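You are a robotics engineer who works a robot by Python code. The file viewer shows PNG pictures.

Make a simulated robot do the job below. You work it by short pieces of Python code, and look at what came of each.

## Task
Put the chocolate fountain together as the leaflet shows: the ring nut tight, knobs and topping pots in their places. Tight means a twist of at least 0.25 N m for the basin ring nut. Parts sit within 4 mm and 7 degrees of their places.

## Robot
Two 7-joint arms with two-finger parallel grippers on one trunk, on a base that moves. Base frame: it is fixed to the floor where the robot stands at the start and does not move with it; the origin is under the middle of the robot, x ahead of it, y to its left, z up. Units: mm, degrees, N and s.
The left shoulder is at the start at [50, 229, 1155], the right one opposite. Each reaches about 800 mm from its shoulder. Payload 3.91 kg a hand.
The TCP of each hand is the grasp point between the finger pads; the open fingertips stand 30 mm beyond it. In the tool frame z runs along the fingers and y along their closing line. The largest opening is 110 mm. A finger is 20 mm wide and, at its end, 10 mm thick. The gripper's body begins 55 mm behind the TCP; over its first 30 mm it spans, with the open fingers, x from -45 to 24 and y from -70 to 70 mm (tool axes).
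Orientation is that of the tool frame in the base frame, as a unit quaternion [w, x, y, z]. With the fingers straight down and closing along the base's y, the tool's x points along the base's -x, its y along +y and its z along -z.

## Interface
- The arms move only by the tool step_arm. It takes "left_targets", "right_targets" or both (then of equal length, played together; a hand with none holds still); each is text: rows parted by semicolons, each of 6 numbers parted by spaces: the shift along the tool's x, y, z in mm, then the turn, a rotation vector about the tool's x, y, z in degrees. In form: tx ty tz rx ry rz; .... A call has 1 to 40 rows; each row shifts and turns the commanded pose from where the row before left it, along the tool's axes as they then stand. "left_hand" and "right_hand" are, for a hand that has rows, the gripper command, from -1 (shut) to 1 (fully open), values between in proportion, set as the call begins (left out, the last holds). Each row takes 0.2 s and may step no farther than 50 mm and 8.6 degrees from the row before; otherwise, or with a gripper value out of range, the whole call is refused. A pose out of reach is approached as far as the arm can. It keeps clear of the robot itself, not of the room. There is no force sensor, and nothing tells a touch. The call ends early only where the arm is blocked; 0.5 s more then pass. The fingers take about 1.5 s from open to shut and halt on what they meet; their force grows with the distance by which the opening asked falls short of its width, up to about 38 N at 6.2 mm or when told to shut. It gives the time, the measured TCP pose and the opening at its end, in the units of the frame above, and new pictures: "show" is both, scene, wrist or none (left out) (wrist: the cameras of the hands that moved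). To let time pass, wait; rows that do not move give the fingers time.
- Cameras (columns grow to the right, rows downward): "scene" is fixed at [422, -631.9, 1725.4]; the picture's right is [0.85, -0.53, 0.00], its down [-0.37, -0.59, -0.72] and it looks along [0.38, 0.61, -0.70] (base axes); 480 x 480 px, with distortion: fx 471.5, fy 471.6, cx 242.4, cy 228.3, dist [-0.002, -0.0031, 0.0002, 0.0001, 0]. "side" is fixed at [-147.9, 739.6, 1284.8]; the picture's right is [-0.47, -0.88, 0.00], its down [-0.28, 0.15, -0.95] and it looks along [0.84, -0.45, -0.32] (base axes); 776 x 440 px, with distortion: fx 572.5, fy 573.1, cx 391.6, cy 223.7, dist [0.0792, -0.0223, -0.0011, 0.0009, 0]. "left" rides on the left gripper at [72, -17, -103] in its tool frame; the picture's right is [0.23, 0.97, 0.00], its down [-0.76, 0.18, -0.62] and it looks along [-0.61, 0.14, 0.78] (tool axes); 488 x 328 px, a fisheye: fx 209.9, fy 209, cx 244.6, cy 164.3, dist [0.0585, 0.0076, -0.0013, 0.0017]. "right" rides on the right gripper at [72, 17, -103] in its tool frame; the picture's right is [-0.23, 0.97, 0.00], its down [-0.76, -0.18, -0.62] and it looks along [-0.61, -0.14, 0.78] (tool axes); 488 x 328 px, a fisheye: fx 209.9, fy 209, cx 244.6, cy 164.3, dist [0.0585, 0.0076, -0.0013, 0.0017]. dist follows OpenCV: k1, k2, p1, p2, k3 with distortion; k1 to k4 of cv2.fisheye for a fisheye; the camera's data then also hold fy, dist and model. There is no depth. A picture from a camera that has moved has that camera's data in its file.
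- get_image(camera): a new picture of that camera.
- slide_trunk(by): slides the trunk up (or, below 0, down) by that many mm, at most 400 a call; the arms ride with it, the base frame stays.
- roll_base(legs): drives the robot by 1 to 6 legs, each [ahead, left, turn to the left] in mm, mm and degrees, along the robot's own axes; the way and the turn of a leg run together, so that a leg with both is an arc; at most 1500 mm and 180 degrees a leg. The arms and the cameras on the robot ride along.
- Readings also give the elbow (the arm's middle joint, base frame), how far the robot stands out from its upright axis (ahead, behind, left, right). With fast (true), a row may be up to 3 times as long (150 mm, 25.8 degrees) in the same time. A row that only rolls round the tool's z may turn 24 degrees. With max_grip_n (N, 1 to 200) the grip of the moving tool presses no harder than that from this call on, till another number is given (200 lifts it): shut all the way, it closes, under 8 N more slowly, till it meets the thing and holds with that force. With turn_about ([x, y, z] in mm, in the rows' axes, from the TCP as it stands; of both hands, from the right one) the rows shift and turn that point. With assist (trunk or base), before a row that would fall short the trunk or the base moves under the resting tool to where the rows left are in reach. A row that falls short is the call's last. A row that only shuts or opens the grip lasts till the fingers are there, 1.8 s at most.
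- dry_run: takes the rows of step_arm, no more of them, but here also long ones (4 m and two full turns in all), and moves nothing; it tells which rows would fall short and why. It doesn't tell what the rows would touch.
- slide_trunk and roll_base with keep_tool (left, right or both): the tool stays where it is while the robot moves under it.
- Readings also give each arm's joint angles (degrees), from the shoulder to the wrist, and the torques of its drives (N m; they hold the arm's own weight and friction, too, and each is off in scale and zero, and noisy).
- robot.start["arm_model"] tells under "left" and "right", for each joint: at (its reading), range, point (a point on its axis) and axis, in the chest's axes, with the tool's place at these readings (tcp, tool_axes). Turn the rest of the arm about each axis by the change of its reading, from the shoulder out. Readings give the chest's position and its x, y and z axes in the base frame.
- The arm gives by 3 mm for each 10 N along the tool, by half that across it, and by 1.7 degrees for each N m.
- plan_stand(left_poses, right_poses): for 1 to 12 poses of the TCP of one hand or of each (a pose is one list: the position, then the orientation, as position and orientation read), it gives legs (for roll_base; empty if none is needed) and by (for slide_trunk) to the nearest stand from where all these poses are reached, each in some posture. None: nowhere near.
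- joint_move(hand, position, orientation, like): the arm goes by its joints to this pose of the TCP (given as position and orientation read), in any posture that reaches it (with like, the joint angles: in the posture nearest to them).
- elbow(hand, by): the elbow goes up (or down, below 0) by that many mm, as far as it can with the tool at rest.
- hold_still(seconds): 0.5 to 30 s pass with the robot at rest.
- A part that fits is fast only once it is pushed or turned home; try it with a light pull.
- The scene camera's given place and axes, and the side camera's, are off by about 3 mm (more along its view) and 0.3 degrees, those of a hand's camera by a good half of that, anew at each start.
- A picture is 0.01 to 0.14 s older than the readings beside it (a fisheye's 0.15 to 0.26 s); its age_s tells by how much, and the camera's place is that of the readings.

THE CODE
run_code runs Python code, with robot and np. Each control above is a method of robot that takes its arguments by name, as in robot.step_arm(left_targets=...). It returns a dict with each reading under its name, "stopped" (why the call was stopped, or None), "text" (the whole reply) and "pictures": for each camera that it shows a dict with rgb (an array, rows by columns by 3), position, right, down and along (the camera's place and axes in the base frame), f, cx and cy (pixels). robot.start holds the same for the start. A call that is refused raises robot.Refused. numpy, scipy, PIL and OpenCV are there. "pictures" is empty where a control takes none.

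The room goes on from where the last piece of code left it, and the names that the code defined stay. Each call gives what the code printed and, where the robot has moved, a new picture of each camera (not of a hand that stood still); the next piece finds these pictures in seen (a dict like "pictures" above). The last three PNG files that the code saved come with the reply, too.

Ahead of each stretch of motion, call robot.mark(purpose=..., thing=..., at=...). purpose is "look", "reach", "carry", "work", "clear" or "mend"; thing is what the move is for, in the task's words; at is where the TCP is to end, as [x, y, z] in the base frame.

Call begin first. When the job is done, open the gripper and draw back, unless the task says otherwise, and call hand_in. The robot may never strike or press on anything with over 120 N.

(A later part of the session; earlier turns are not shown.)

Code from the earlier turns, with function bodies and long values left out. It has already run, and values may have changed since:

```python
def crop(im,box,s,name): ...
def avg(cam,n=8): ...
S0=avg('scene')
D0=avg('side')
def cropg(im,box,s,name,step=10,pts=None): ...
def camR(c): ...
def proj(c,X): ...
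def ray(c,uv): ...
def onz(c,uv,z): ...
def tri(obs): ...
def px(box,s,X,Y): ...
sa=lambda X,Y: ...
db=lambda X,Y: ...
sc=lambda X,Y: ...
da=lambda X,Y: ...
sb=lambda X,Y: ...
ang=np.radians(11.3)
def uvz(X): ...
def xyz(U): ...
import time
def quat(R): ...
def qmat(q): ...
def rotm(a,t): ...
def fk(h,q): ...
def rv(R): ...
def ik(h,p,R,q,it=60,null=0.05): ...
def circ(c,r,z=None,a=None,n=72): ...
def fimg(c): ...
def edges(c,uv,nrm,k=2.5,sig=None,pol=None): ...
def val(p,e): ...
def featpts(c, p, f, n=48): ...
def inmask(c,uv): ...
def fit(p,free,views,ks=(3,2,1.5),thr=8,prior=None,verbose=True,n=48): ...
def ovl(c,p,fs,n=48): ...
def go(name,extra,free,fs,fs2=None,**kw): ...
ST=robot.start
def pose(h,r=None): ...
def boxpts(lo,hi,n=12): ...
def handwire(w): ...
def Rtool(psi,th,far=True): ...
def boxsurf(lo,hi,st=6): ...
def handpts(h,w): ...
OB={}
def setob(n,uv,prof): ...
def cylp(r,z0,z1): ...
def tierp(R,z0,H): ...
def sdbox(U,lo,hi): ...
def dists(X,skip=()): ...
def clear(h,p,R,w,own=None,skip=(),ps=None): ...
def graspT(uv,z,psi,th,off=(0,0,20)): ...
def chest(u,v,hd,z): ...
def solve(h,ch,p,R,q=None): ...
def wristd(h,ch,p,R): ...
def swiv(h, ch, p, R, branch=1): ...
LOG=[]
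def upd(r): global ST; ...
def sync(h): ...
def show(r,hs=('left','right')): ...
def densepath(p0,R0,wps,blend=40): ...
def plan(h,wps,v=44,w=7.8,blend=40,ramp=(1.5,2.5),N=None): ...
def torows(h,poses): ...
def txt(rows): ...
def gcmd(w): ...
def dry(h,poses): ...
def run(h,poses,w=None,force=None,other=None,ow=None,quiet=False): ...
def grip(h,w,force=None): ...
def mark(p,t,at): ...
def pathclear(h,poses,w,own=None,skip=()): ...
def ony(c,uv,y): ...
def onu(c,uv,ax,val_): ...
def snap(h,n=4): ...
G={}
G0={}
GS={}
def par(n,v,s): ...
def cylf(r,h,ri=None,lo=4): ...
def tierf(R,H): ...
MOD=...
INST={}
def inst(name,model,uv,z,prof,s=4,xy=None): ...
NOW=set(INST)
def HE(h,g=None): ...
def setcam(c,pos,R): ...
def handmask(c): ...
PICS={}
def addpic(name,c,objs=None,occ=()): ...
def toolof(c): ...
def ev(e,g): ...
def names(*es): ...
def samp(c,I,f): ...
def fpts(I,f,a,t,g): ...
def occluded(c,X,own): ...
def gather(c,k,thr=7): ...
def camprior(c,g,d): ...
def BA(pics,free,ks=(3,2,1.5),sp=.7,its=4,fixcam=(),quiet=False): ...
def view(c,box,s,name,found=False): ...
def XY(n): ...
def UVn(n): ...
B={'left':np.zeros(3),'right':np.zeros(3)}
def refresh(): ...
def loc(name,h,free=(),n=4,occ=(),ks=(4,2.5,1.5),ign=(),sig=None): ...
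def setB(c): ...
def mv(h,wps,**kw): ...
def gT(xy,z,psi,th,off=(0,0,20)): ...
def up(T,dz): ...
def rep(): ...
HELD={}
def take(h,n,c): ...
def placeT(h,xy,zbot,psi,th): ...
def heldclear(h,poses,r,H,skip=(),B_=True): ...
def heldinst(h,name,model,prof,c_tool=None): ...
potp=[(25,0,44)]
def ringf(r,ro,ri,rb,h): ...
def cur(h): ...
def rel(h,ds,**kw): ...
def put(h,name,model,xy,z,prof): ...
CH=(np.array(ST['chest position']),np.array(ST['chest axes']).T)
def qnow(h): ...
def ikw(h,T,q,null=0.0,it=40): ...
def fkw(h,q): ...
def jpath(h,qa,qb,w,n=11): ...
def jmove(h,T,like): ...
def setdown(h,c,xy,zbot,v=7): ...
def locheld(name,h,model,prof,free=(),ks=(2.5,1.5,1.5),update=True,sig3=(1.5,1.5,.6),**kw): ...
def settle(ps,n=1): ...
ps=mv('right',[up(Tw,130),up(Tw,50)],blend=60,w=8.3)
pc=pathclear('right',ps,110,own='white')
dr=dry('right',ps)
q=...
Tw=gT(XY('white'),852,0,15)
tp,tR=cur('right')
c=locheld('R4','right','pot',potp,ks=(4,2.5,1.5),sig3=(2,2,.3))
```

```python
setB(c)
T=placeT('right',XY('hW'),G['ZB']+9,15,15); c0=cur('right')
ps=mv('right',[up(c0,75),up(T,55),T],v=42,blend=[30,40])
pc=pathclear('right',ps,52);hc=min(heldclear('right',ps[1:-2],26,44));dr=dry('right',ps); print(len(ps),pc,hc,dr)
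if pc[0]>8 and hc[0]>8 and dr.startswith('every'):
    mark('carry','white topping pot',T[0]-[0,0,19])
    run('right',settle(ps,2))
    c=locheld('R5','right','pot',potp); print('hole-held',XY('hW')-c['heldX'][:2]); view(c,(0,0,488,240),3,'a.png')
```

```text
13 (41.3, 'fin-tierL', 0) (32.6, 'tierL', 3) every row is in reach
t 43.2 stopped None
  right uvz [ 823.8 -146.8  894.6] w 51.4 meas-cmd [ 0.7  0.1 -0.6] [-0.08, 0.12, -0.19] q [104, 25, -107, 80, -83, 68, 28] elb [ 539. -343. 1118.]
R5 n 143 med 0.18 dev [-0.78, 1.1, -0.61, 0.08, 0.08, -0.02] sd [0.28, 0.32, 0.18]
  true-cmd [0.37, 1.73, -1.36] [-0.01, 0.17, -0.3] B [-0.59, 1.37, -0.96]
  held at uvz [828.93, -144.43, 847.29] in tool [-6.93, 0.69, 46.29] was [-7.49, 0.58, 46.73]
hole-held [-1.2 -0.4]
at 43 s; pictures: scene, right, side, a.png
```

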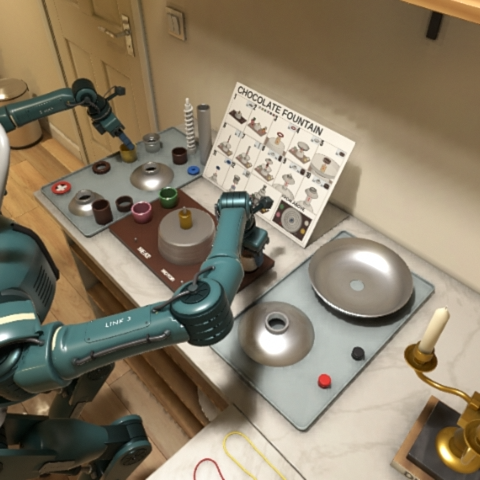

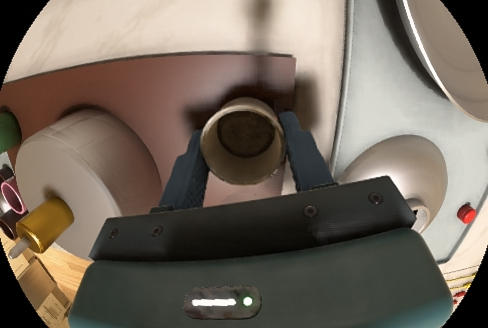

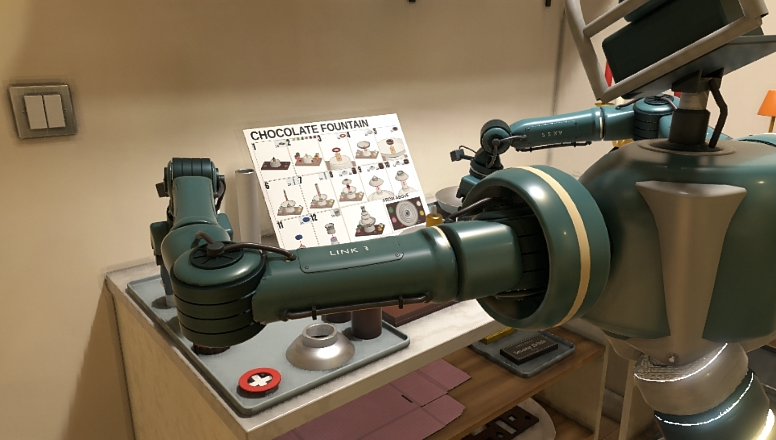

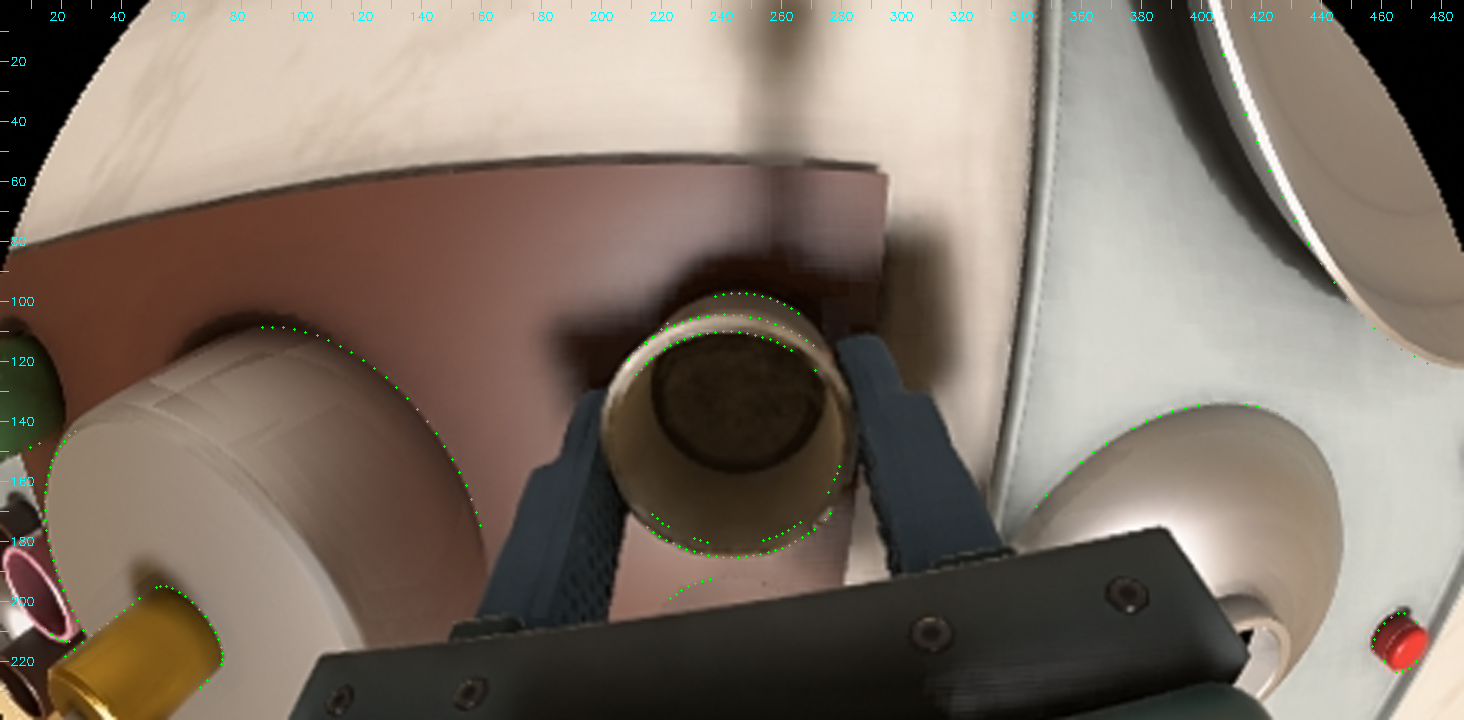

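```python
Cc,Sc=np.cos(ang),np.sin(ang)
def bxy(u,v): return ('post_x+%f*((%s)-(%s)*byaw/100)-%f*((%s)+(%s)*byaw/100)'%(Cc,u,v,Sc,v,u),'post_y+%f*((%s)-(%s)*byaw/100)+%f*((%s)+(%s)*byaw/100)'%(Sc,u,v,Cc,v,u))
for n,v,s in [('byaw',-.2,1),('hu0',-30,1),('hu1',60,1),('hv',162.3,1),('pu',-96,1),('pv',98.1,1),('bu0',-120,3),('bu1',120,3),('bv',198,3)]: par(n,v,s)
for k,u,v in [('hG','hu1','hv'),('hP','hu0','hv'),('hW','hu1','-hv'),('hY','hu0','-hv'),('pinH','pu','pv'),('pinM','pu','-pv')]:
    INST[k]['x'],INST[k]['y']=bxy(u,v)
    for a in('_x','_y'): G.pop(k+a,None)
cs_=[bxy('bu0','bv'),bxy('bu0','-bv'),bxy('bu1','-bv'),bxy('bu1','bv')]
MOD['board']=[('line',*cs_[i],*cs_[(i+1)%4],'ZB') for i in range(4)]
INST['board']=dict(m='board',x='0',y='0',z='0',prof=[]); NOW.add('board')
for c_ in PICS.values(): c_['objs'].add('board')
_samp,_fpts=samp,fpts
def fpts(I,f,a,t,g):
    if f[0]!='line': return _fpts(I,f,a,t,g)
    A=np.array([ev(f[1],g),ev(f[2],g),ev(f[5],g)]);Bq=np.array([ev(f[3],g),ev(f[4],g),ev(f[5],g)]); return A+(Bq-A)*a[:,None]
def samp(c,I,f):
    if f[0]!='line': return _samp(c,I,f)
    A,Bq=fpts(I,f,np.array([0,1.]),None,G); d=(Bq-A)/np.linalg.norm(Bq-A); inn=np.array([-d[1],d[0],0])
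    if (c['position']-A)@inn<8: return None
    n=int(np.clip(np.linalg.norm(Bq-A)*c['f']/np.linalg.norm(c['position']-(A+Bq)/2)/4,8,70)); return np.linspace(.04,.96,n),None
def gather(c,k,thr=7):
    obs=[]
    for n in sorted(c['objs']):
        I=INST[n]
        if I['m'] is None or n in c.get('ign',()): continue
        for f in MOD[I['m']]:
            s=samp(c,I,f)
            if s is None: continue
            a,t=s; X=fpts(I,f,a,t,G); uv=proj(c,X); ok=inmask(c,uv)&((X-c['position'])@c['along']>20)
            if ok.sum()<2: continue
            ok&=~occluded(c,X,n)
            if ok.sum()<2: continue
            a=a[ok];t=None if t is None else t[ok];X=X[ok];uv=uv[ok]
            X2=fpts(I,f,a,t+.002,G) if t is not None else fpts(I,f,a+.001,t,G)
            tt=proj(c,X2)-uv; tt/=np.linalg.norm(tt,axis=1)[:,None]; nr=np.stack([tt[:,1],-tt[:,0]],-1)
            e,st=edges(c,uv,nr,k); ok=st>thr
            if ok.sum()>1: obs.append((n,f,a[ok],None if t is None else t[ok],e[ok],nr[ok],np.minimum(1,st[ok]/(3*thr))))
    return obs
G0['heright1']=.65;GS['heright1']=.25
t0=time.time(); sd=BA(list(PICS),list(G),ks=(3,2,1.5),its=3); rep(); print(time.time()-t0, G['byaw'])
c=PICS['R5']; c['heldX']=np.array([G['HR5'+a] for a in('_x','_y','_z')]); print(XY('hW')-c['heldX'][:2],c['heldX'][2]); view(c,(0,0,488,240),3,'a.png')
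```

```text
S0 n 879 med 0.17 dev [-3.81, 0.07, -0.29, 0.01, -0.05, -0.25] sd [1.36, 0.88, 1.45]
D0 n 1069 med 0.20 dev [3.27, 3.35, -1.53, -0.12, 0.09, -0.12] sd [0.8, 0.79, 0.87]
L2 n 741 med 0.15 dev [-0.42, -0.03, -0.53, 0.0, 0.03, -0.03] sd [0.41, 0.41, 0.34]
R2 n 685 med 0.16 dev [-0.11, 0.64, -0.53, 0.03, -0.07, -0.07] sd [0.48, 0.41, 0.43]
L1 n 247 med 0.20 dev [0.94, -2.28, 0.05, -0.24, -0.14, -0.14] sd [0.61, 0.61, 0.64]
L0 n 168 med 0.19 dev [-0.12, 0.59, 0.02, 0.07, 0.03, 0.09] sd [0.68, 0.66, 0.71]
R0 n 366 med 0.18 dev [0.13, 0.38, -0.22, 0.06, -0.04, 0.07] sd [0.68, 0.64, 0.67]
L3 n 1045 med 0.21 dev [0.34, 0.0, 0.29, -0.06, -0.1, -0.03] sd [0.31, 0.29, 0.3]
L4 n 1025 med 0.19 dev [0.53, 0.27, -0.82, 0.02, -0.07, 0.01] sd [0.32, 0.29, 0.29]
L5 n 570 med 0.14 dev [-0.62, 0.56, 0.21, 0.01, 0.01, 0.02] sd [0.35, 0.3, 0.29]
L6 n 466 med 0.18 dev [0.4, -0.9, -0.62, 0.09, 0.05, -0.01] sd [0.35, 0.3, 0.3]
L7 n 374 med 0.19 dev [-1.03, -0.04, -0.76, -0.04, 0.07, -0.01] sd [0.49, 0.39, 0.51]
L8 n 370 med 0.14 dev [-0.36, -0.56, 0.31, -0.04, 0.03, -0.04] sd [0.45, 0.39, 0.39]
L9 n 330 med 0.15 dev [0.25, 0.39, -0.82, 0.06, -0.02, 0.05] sd [0.47, 0.43, 0.46]
L10 n 659 med 0.11 dev [-0.38, -0.1, -1.48, 0.01, -0.0, -0.0] sd [0.31, 0.32, 0.3]
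L11 n 602 med 0.17 dev [-0.64, 0.55, 1.55, -0.04, 0.09, 0.01] sd [0.31, 0.32, 0.3]
L12 n 710 med 0.19 dev [-0.08, 0.48, 0.81, 0.0, 0.06, 0.02] sd [0.42, 0.34, 0.39]
L12b n 712 med 0.19 dev [-0.09, 0.48, 0.81, 0.0, 0.06, 0.02] sd [0.42, 0.34, 0.39]
R3 n 521 med 0.13 dev [0.84, -1.32, 0.87, 0.04, -0.01, -0.05] sd [0.54, 0.43, 0.39]
R4 n 430 med 0.14 dev [-0.53, -0.22, -0.41, 0.11, -0.02, 0.06] sd [0.5, 0.42, 0.33]
R5 n 349 med 0.14 dev [-0.26, 0.67, -0.08, 0.03, 0.04, -0.03] sd [0.41, 0.38, 0.33]
{'ZT': 822.9, 'ZB': 837.7, 'rp': 25.7, 'rpi': 22.9, 'hp': 44.4, 'rs': 24.1, 'rsi': 20.9, 'rc': 25.5, 'rci': 21.2, 'hc': 14.2, 'rh': 26.7, 'rk': 12.6, 'hk': 15.1, 'rt': 20.1, 'ht': 195.0, 'rpost': 15.7, 'zpost': 943.5, 'zhou': 903.0, 'Rhou': 66.4, 'Rhou2': 77.7, 'rn': 27.5, 'rni': 16.0, 'hn': 12.1, 'rb': 18.9, 'hb': 8.0, 'rg': 27.8, 'rgi': 16.4, 'hg': 9.8, 'Rbas': 122.2, 'hbas': 43.4, 'rbh': 16.0, 'RL': 85.9, 'RM': 68.0, 'RS': 52.0, 'HL': 42.5, 'HM': 38.8, 'HS': 35.0, 'hL': 54.9, 'hM': 36.7, 'hS': 22.0, 'rcr': 24.3, 'Rcr': 28.1, 'hcr': 43.7, 'rpin': 2.5, 'zpin': 848.9, 'rsh': 4.0, 'zsh': 964.6, 'rpo': 26.0, 'rpb': 25.7, 'rso': 23.7, 'rsb': 24.4, 'rco': 25.3, 'rcb': 25.9, 'dh': 9.5, 'byaw': -0.4, 'hu0': -29.9, 'hu1': 59.9, 'hv': 162.1, 'pu': -95.9, 'pv': 98.1, 'bu0': -119.7, 'bu1': 120.1, 'bv': 198.1}
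{'heleft0': 1.58, 'heleft3': -0.01, 'heleft1': -0.27, 'heleft4': 0.15, 'heleft2': -1.33, 'heleft5': 0.04, 'heright0': 0.89, 'heright3': 0.06, 'heright1': 0.89, 'heright4': -0.17, 'heright2': 2.74, 'heright5': 0.07}
{'auger': [1043.5, 347.3], 'basin': [986.5, -364.3], 'black': [831.8, -481.3], 'blue': [982.4, 262.0], 'board': [0.0, 0.0], 'crown': [961.9, 450.1], 'gasket': [639.4, 463.2], 'greenP': [829.0, 181.7], 'hW': [827.7, -144.8], 'hY': [737.9, -144.5], 'hous': [768.4, 17.5], 'nut': [780.4, 469.3], 'pinH': [672.9, 116.0], 'pinM': [672.2, -80.3], 'pinkP': [738.2, 178.1], 'post': [768.4, 17.5], 'red': [730.3, -472.8], 'shaft': [768.4, 17.5], 'spL': [663.9, 263.2], 'spM': [987.9, 336.4], 'spS': [735.4, 267.2], 'tierL': [746.8, -320.9], 'tierM': [873.1, 329.6], 'tierS': [660.5, 353.3], 'tube': [1044.2, 271.8], 'yellow': [877.2, 457.0]}
11.093920946121216 -0.35890615908493534
[-1.4 -0.5] 847.0098174608883
at 43 s; pictures: a.png
```

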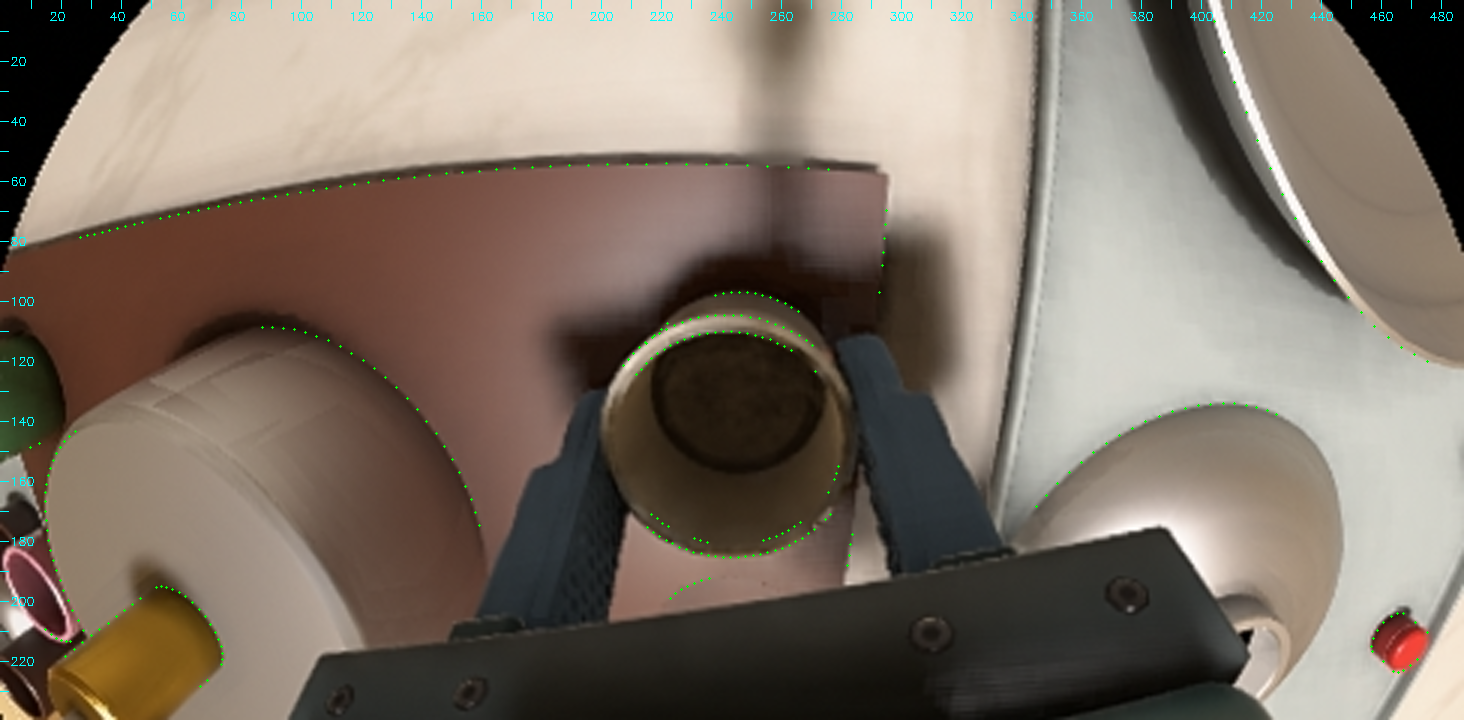

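```python
refresh(); tp,tR=toolof(c); HELD['right']['o']=tR.T@(c['heldX']-tp); setB(c)
def setdown(h,c,xy,zbot,v=7,n=2):
    d=np.array(xy)-c['heldX'][:2]; dz=zbot-c['heldX'][2]
    ps=rel(h,[[*d,max(dz,-3)],[*d,dz]],v=v,blend=2,ramp=(1.5,1.5)); print('down',d.round(2),round(dz,1),pathclear(h,ps,ST[h+'_grip_width']+10)); return run(h,settle(ps,n))
setdown('right',c,XY('hW'),G['ZB']-9.8)
c=locheld('R6','right','pot',potp,update=False); print('hole-held',XY('hW')-c['heldX'][:2],c['heldX'][2]-G['ZB']); view(c,(0,0,488,240),3,'a.png')
```

```text
down [-1.4 -0.5] -19.1 (43.2, 'body-post', 4)
t 44.7 stopped None
  right uvz [ 822.1 -145.7  875.9] w 51.4 meas-cmd [ 0.2  1.4 -0.1] [-0.2, 0.09, -0.21] q [102, 25, -108, 81, -84, 66, 29] elb [ 542. -339. 1111.]
R6 n 134 med 0.15 dev [0.1, -0.56, 0.1, 0.03, 0.03, -0.07] sd [0.26, 0.26, 0.15]
  true-cmd [1.34, 1.02, 0.28] [-0.15, 0.14, -0.32] B [0.89, 1.31, -0.83]
  held at uvz [828.07, -145.22, 829.27] in tool [-7.12, 0.19, 46.76] was [-7.22, 0.21, 47.05]
hole-held [-0.5  0.3] -8.400217167780625
at 45 s; pictures: scene, right, side, a.png
```

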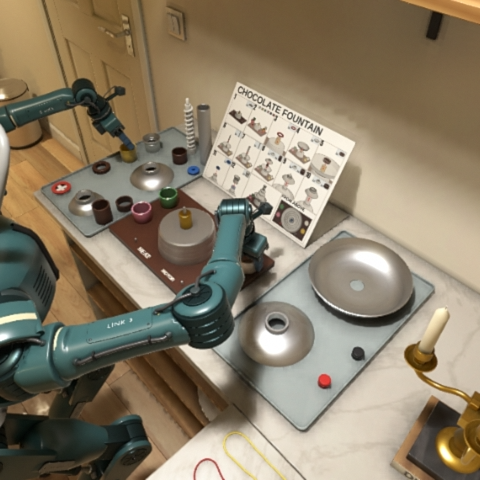

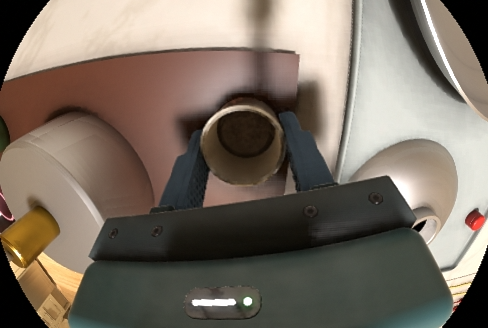

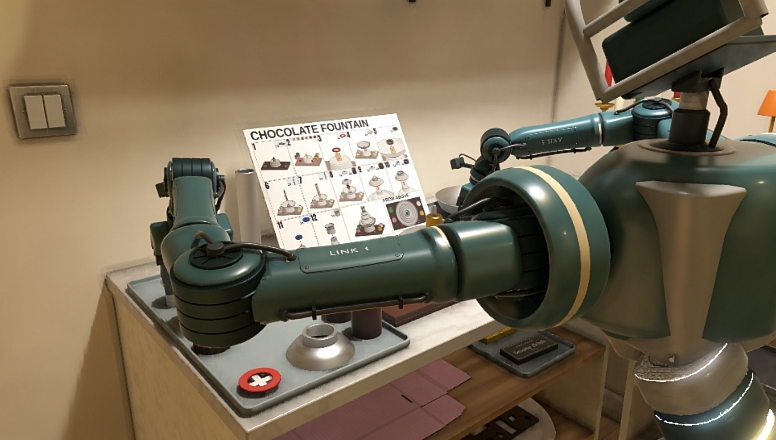

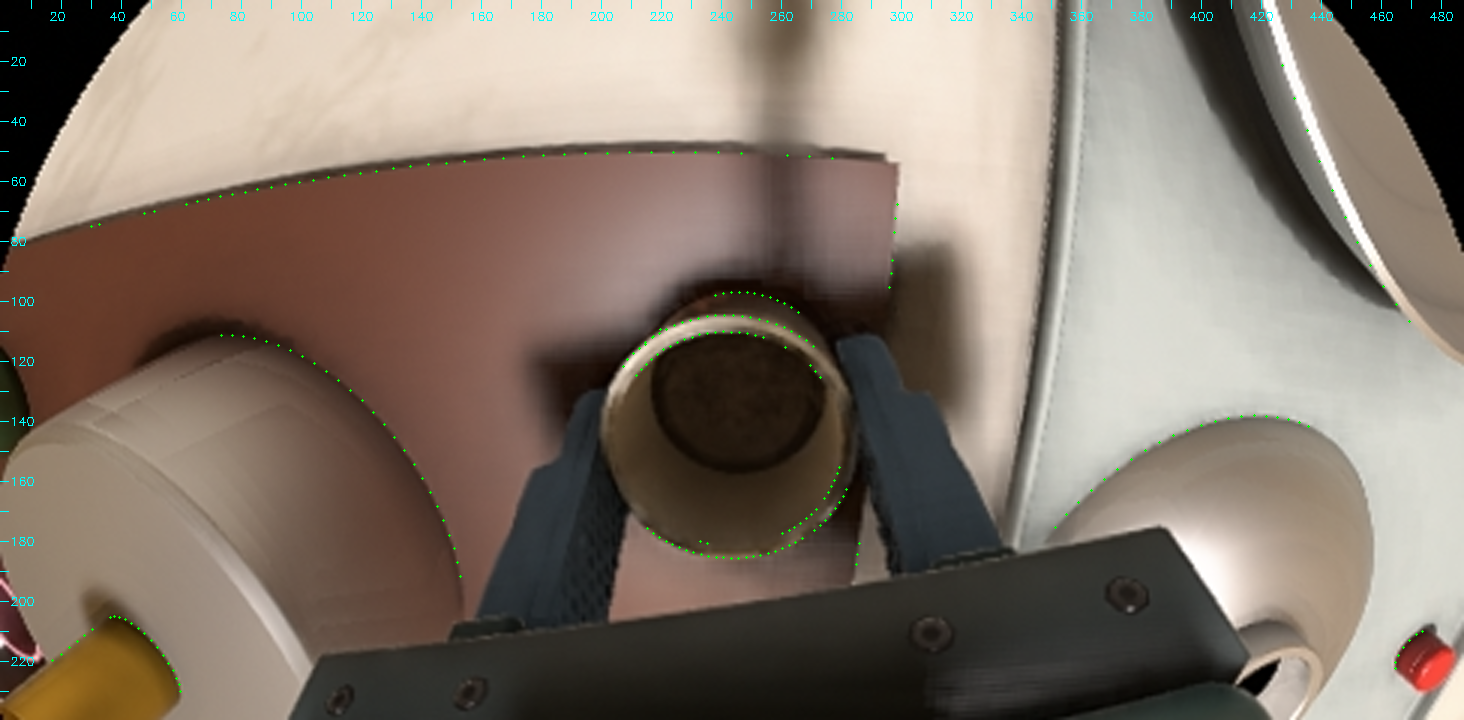

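```python
B['right']=np.array([1.,1.1,-.7])
mark('clear','white topping pot',cur('right')[0]+[0,0,60])
grip('right',63); put('right','whiteP','pot',XY('hW'),'ZB-dh',potp); NOW.discard('hW')
Tk=gT(XY('black'),G['ZT']+10,-8,15,(0,0,25)); c0=cur('right')
ps1=mv('right',[up(c0,62),up(Tk,85),up(Tk,32)],blend=[25,40])
pc=pathclear('right',ps1[2:],63,own='black');dr=dry('right',ps1);print(len(ps1),pc,dr,clear('right',*Tk,40,own='black'),wristd('right',CH,*Tk))
if pc[0]>8 and dr.startswith('every'):
    mark('reach','black knob',Tk[0]); run('right',settle(ps1))
    c=loc('R7','right',free=['black_x','black_y']); view(c,(0,0,488,240),3,'a.png')
```

```text
t 45.3 stopped None
  right uvz [ 821.9 -146.6  875.3] w 63.4 meas-cmd [ 0.2  0.5 -0.7] [-0.2, 0.09, -0.21] q [102, 25, -108, 81, -84, 66, 29] elb [ 542. -341. 1109.]
12 (35.0, 'fin-whiteP', 0) every row is in reach (43.571257602346975, 'fin-basin') 575.0064716502586
t 48.1 stopped None
  right uvz [ 824.1 -481.7  887.9] w 63.4 meas-cmd [ 0.  -0.4 -1.9] [0.04, -0.29, -0.06] q [100, 42, -110, 48, -76, 70, 0] elb [ 480. -414. 1091.]
R7 n 140 med 0.19 dev [-1.32, -0.17, 0.9, 0.07, -0.03, 0.11] sd [0.34, 0.33, 0.39]
  true-cmd [-0.68, -0.28, -0.27] [0.11, -0.32, 0.07] B [1.0, 1.1, -0.7]
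at 48 s; pictures: scene, right, side, a.png
```

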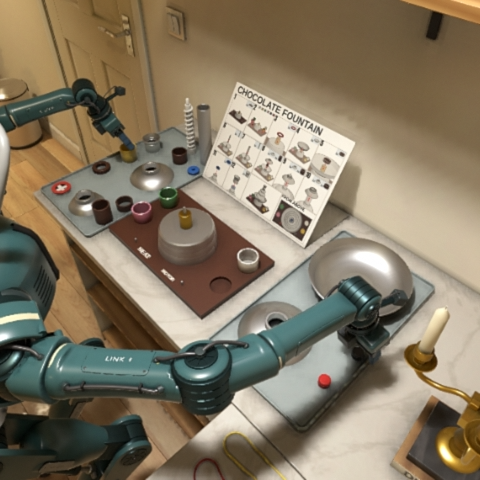

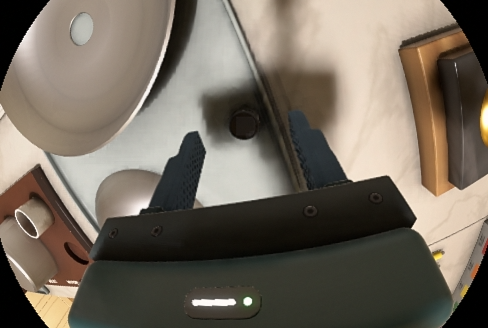

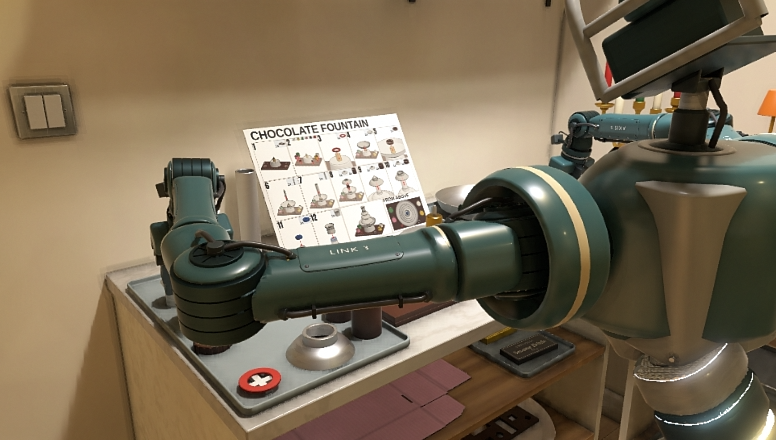

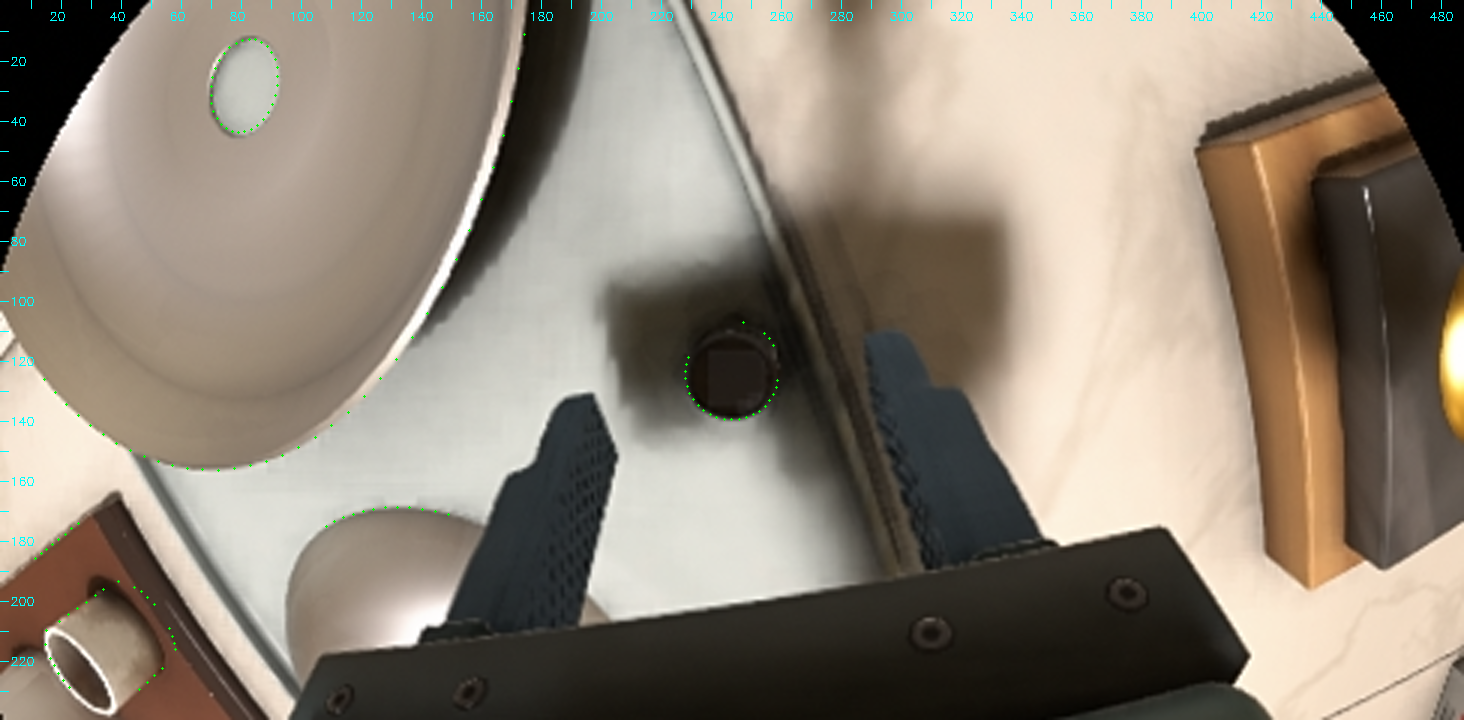

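```python
setB(c)
cropg(np.clip(255*(c['f32']/255)**.6,0,255).astype(np.uint8),(210,40,320,190),8,'a.png')
for nm,(a,b) in dict(R_nr=(sc(513,1047),da(1330,238)),R_nl=(sc(44,604),da(1068,352)),L_nr=(sa(288,905),db(1192,737)),L_nl=(sa(50,605),db(548,1018))).items():
    X,e=tri([(S0,a),(D0,b)]);print(nm,uvz(X),e)
for z in (826,830):
    print(z,[uvz(onz(c,p_,z)).round(1).tolist() for p_ in [(223,0),(228,0),(234,0),(250,65),(254,65),(259,65)]])
cropg(D0['rgb'],(230,330,420,425),7,'b.png')
```

```text
R_nr [ 626.1 -507.1  826.5] [array([-0.,  0.]), array([-0., -0.])]
R_nl [ 620.7 -237.7  826.7] [array([-0.2,  0.5]), array([-0.4, -0.3])]
L_nr [595.9 232.7 827.7] [array([ 0.1, -0.3]), array([0.4, 0.4])]
L_nl [612.8 500.1 823. ] [array([-0.6,  2.1]), array([-3.3, -3.9])]
826 [[935.2, -501.6, 826.0], [933.5, -505.3, 826.0], [931.6, -509.7, 826.0], [875.7, -502.4, 826.0], [874.6, -505.5, 826.0], [873.2, -509.3, 826.0]]
830 [[933.6, -501.7, 830.0], [932.0, -505.3, 830.0], [930.1, -509.6, 830.0], [875.4, -502.5, 830.0], [874.3, -505.5, 830.0], [873.0, -509.2, 830.0]]
at 48 s; pictures: a.png, b.png
```

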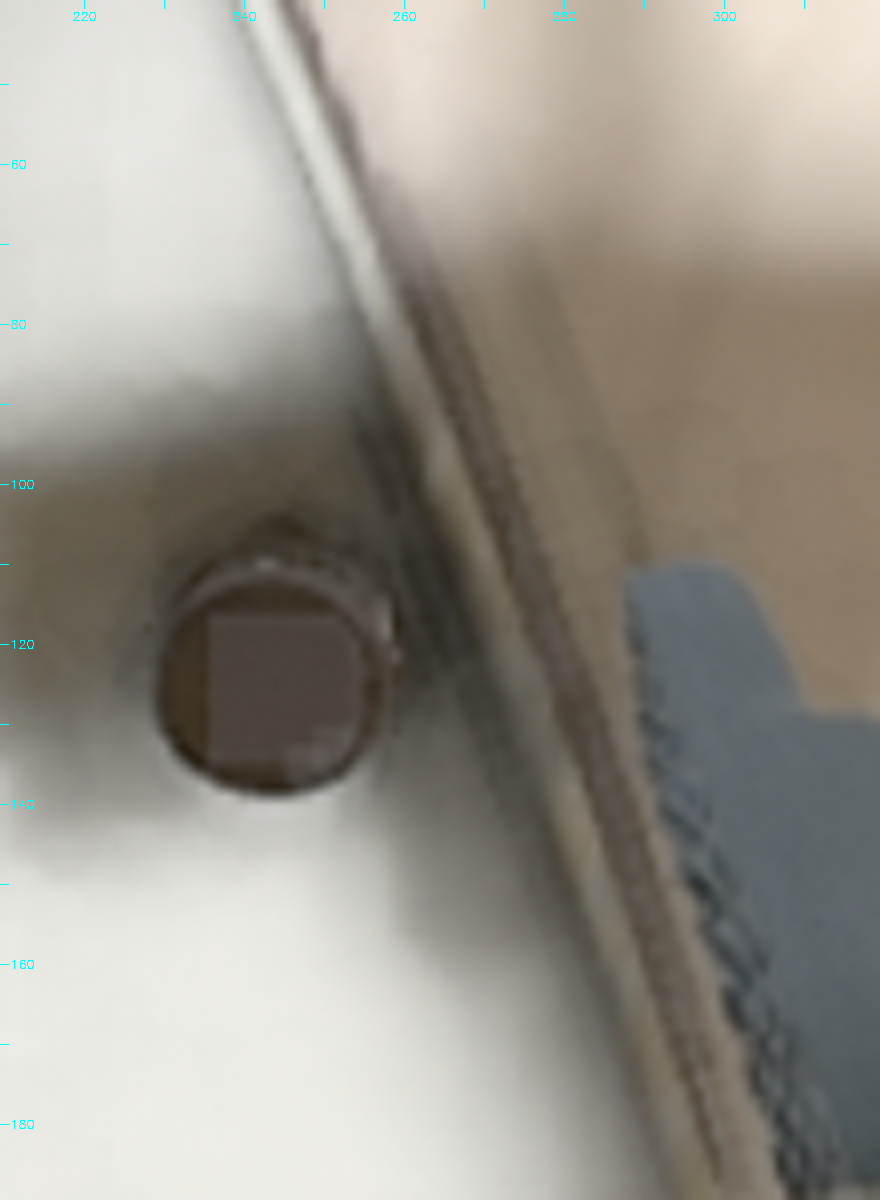

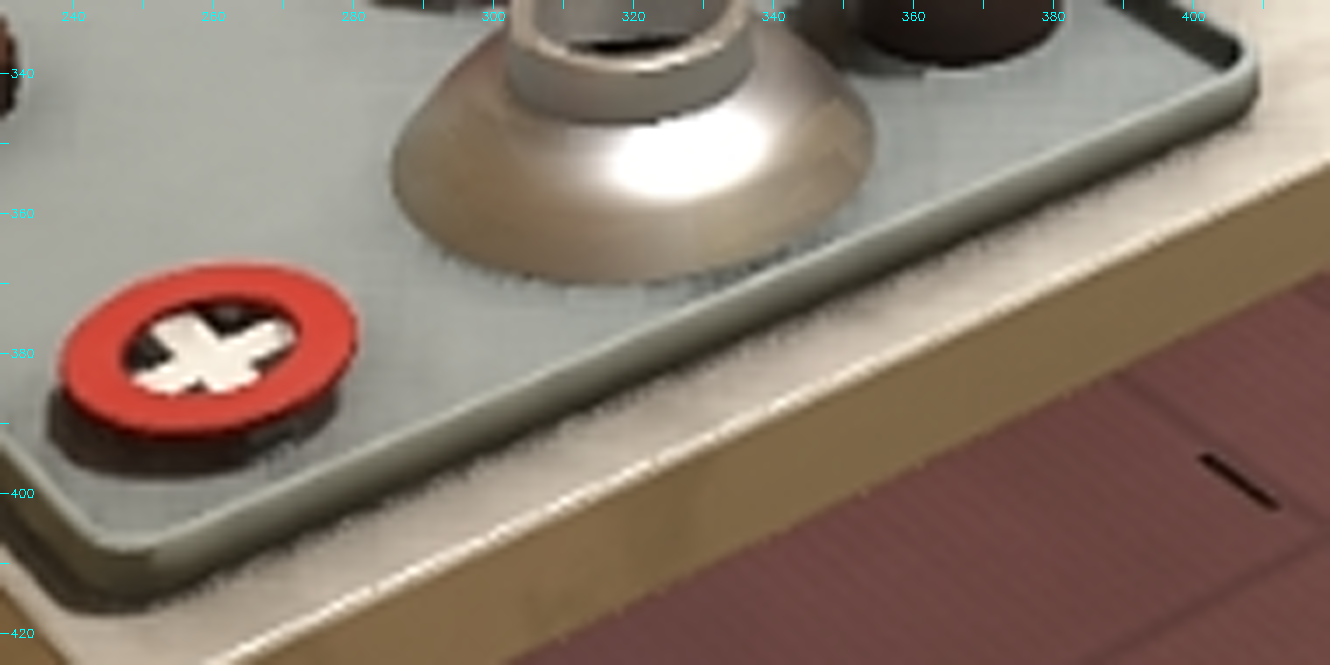

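```python
G['dh']=G0['dh']=9
Tk=gT(XY('black'),G['ZT']+7.6,-8,15,(-4,0,30))
run('right',settle(mv('right',[Tk],v=9,ramp=(2,2))),w=36)
c=loc('R8','right',free=['black_x','black_y']); tp,tR=toolof(c); print('knob in tool',tR.T@(np.r_[XY('black'),G['ZT']+7.6]-tp),'lowest',(tp+tR@[-10,0,30])[2]); setB(c)
view(c,(150,40,350,220),6,'a.png')
```

```text
t 49.6 stopped None
  right uvz [ 828.5 -483.3  866.7] w 36.1 meas-cmd [ 0.  -3.1  5.9] [-0.29, -0.18, -0.22] q [97, 41, -109, 46, -76, 68, -1] elb [ 488. -411. 1079.]
R8 n 111 med 0.28 dev [-0.74, 0.33, -0.2, -0.01, -0.07, 0.08] sd [0.34, 0.34, 0.39]
  true-cmd [-1.33, -2.71, 5.2] [-0.27, -0.28, -0.17] B [-0.68, -0.28, -0.27]
knob in tool [-5.1 -1.9 35.4] lowest 834.4451469389704
at 50 s; pictures: scene, right, side, a.png
```

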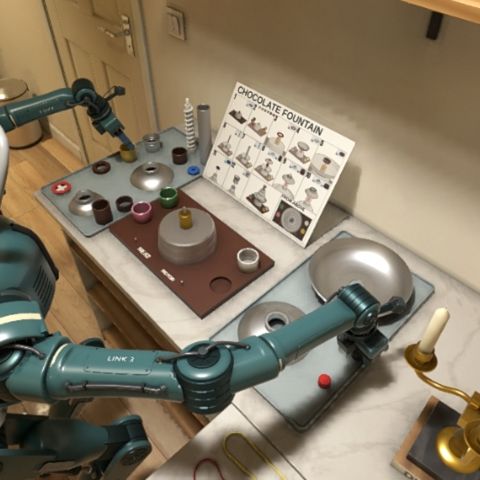

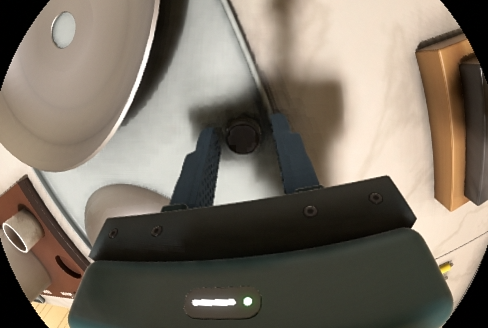

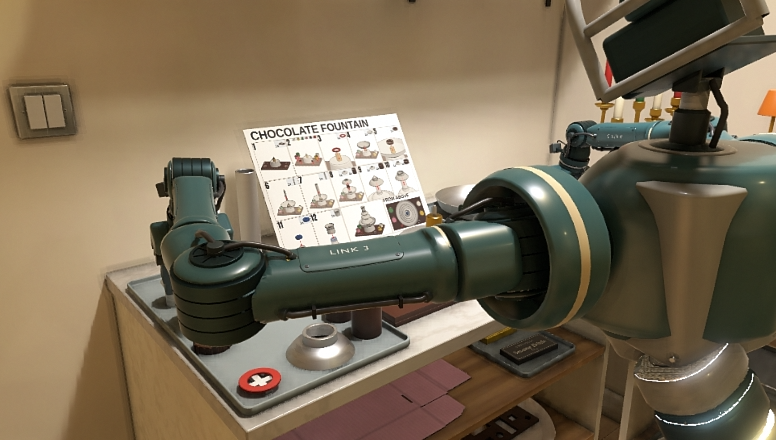

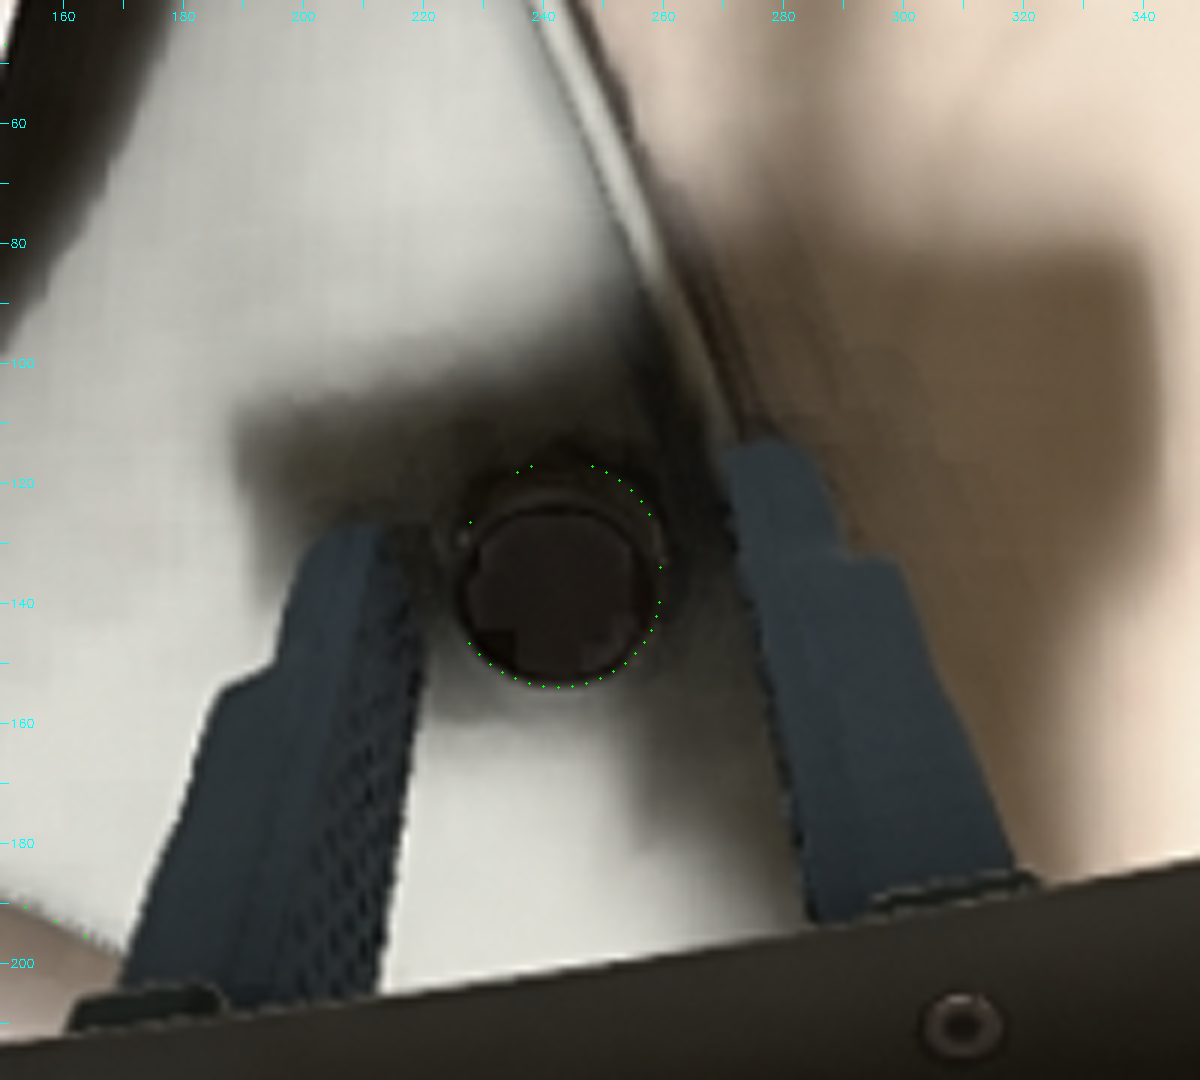

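```python
print(ST['right_joint torques'],LOG[-2][2]['right_joint torques'],ST['chest position'])
B['right']=np.array([-.7,-.3,-.3])
Tk=gT(XY('black'),G['ZT']+9,-80,20,(0,0,26))
print(wristd('right',CH,*Tk),clear('right',*Tk,36,own='black'),'lowest',(Tk[0]+Tk[1]@[-10,0,30])[2])
A=gT(XY('black'),G['ZT']+19,-8,15,(-4,0,30)); A2=up(gT(XY('black'),G['ZT']+9,-76,20,(0,0,26)),14)
ps=mv('right',[A,A2,Tk],v=9,blend=[2,4],ramp=(1,2))
print([round((p+B['right']+R@[-10,0,30])[2],1) for p,R in ps],[round(min(uvz(p+B['right']+R@[x,28,30])[1] for x in(-10,10)),1) for p,R in ps])
dr=dry('right',ps);print(len(ps),pathclear('right',ps,36,own='black'),dr)
```

```text
[12.76, -3.06, 3.42, 0.04, 0.69, -0.14, -0.15] [17.13, -1.57, 4.9, -1.07, 0.05, -0.25, -0.17] [263.6, 113.9, 1055.0]
582.7445349111675 (31.704347396604707, 'fin-basin') lowest 824.7620193142142
[np.float64(833.4), np.float64(839.8), np.float64(840.0), np.float64(839.9), np.float64(839.8), np.float64(839.6), np.float64(839.4), np.float64(839.1), np.float64(838.6), np.float64(838.0), np.float64(833.7), np.float64(827.0), np.float64(824.8)] [np.float64(-510.8), np.float64(-511.1), np.float64(-512.1), np.float64(-512.2), np.float64(-511.7), np.float64(-510.7), np.float64(-509.0), np.float64(-506.9), np.float64(-504.3), np.float64(-501.3), np.float64(-498.2), np.float64(-497.3), np.float64(-497.0)]
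13 (31.0, 'fin-basin', 12) every row is in reach
at 50 s; pictures: scene, side
```

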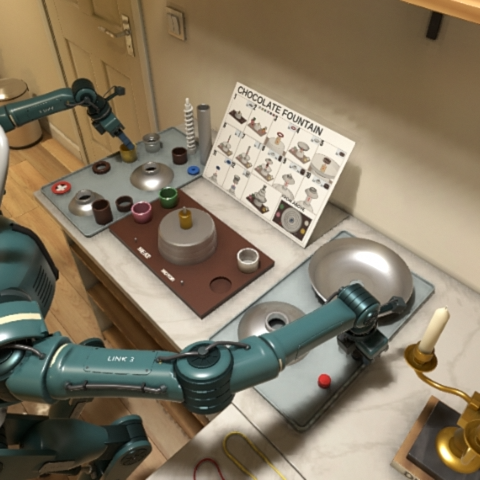

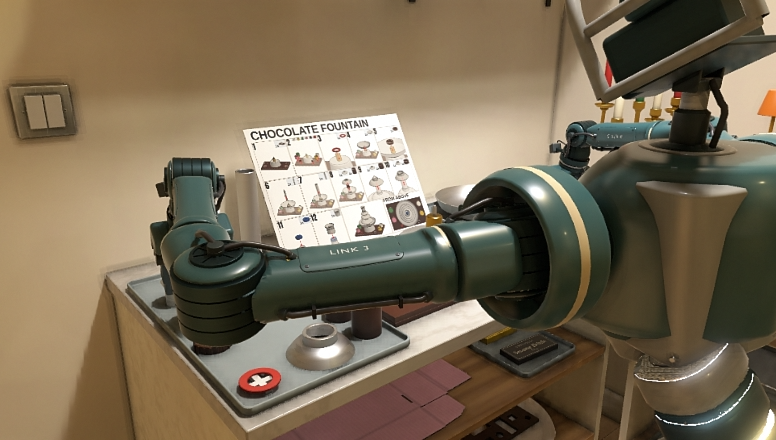

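```python
Tk=up(Tk,1.2); ps=mv('right',[A,A2,Tk],v=9,blend=[2,4],ramp=(1,2))
mark('mend','black knob',Tk[0])
run('right',settle(ps))
c=loc('R9','right',free=['black_x','black_y']); tp,tR=toolof(c); o=tR.T@(np.r_[XY('black'),G['ZT']+10.2]-tp); print('knob in tool',o,'lowest',(tp+tR@[-10,0,30])[2]); setB(c)
view(c,(0,0,488,240),3,'a.png'); print(ST['right_joint torques'])
```

```text
t 52.7 stopped None
  right uvz [ 830.4 -471.5  857.5] w 35.8 meas-cmd [-0.8  1.1 -0.4] [0.03, 0.03, -0.04] q [98, 31, -118, 43, -87, 75, 81] elb [ 525. -369. 1087.]
R9 n 98 med 0.21 dev [-0.36, -0.83, -0.41, -0.01, -0.0, -0.04] sd [0.39, 0.24, 0.22]
  true-cmd [-1.01, 0.06, -1.25] [-0.01, -0.03, -0.04] B [-0.7, -0.3, -0.3]
knob in tool [ 1.1 -0.3 25.4] lowest 825.0144516795276
[18.19, -0.4, 3.98, -2.44, -0.19, 0.06, -0.29]
at 53 s; pictures: scene, right, side, a.png
```

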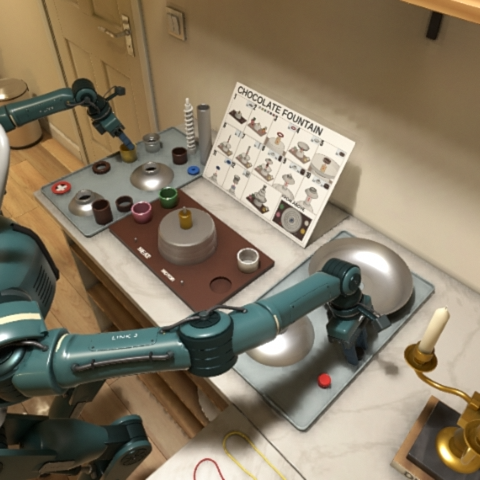

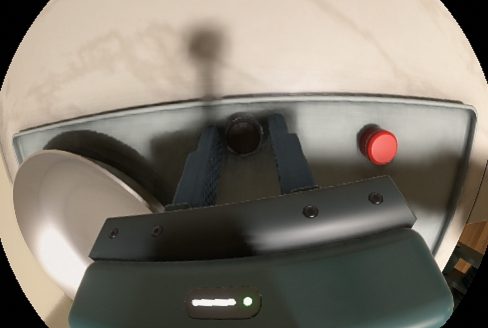

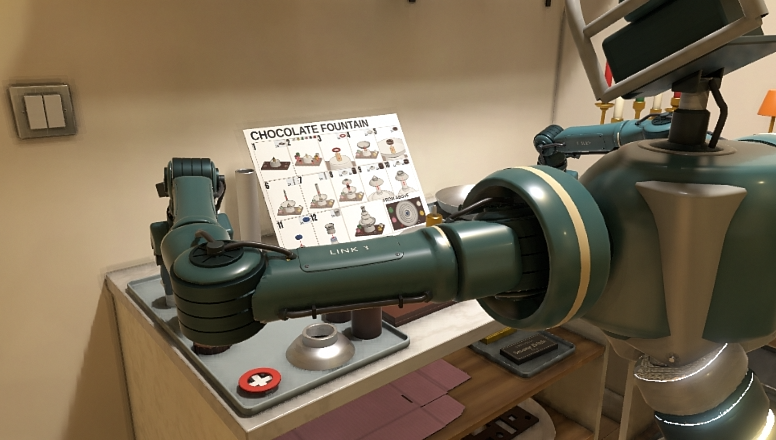

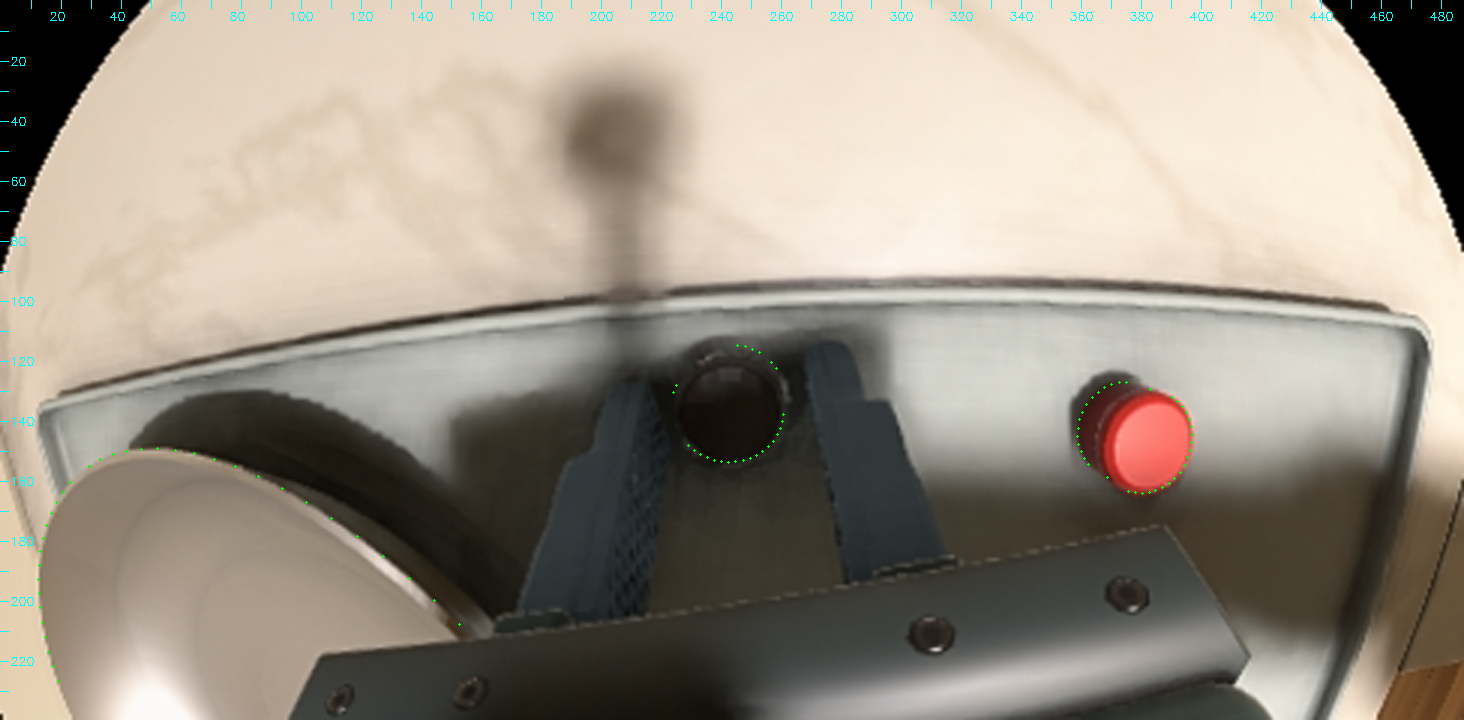

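```python
grip('right',0,force=30)
c9=c
c=snap('right',8); cR10=c
gam=lambda c,g=.55: np.clip(255*(c['f32']/255)**g,0,255).astype(np.uint8)
cropg(gam(c,.45),(205,100,285,170),14,'a.png')
cropg(gam(c,.8),(345,110,415,180),14,'b.png')
cropg(gam(PICS['R4'],.8),(228,0,298,70),14,'c.png')
```

```text
t 53.7 stopped None
  right uvz [ 830.3 -471.6  857.5] w 24.9 meas-cmd [-0.9  0.9 -0.4] [0.03, 0.03, -0.04] q [98, 31, -118, 43, -87, 75, 81] elb [ 525. -369. 1087.]
at 54 s; pictures: scene, right, side, a.png, b.png, c.png
```

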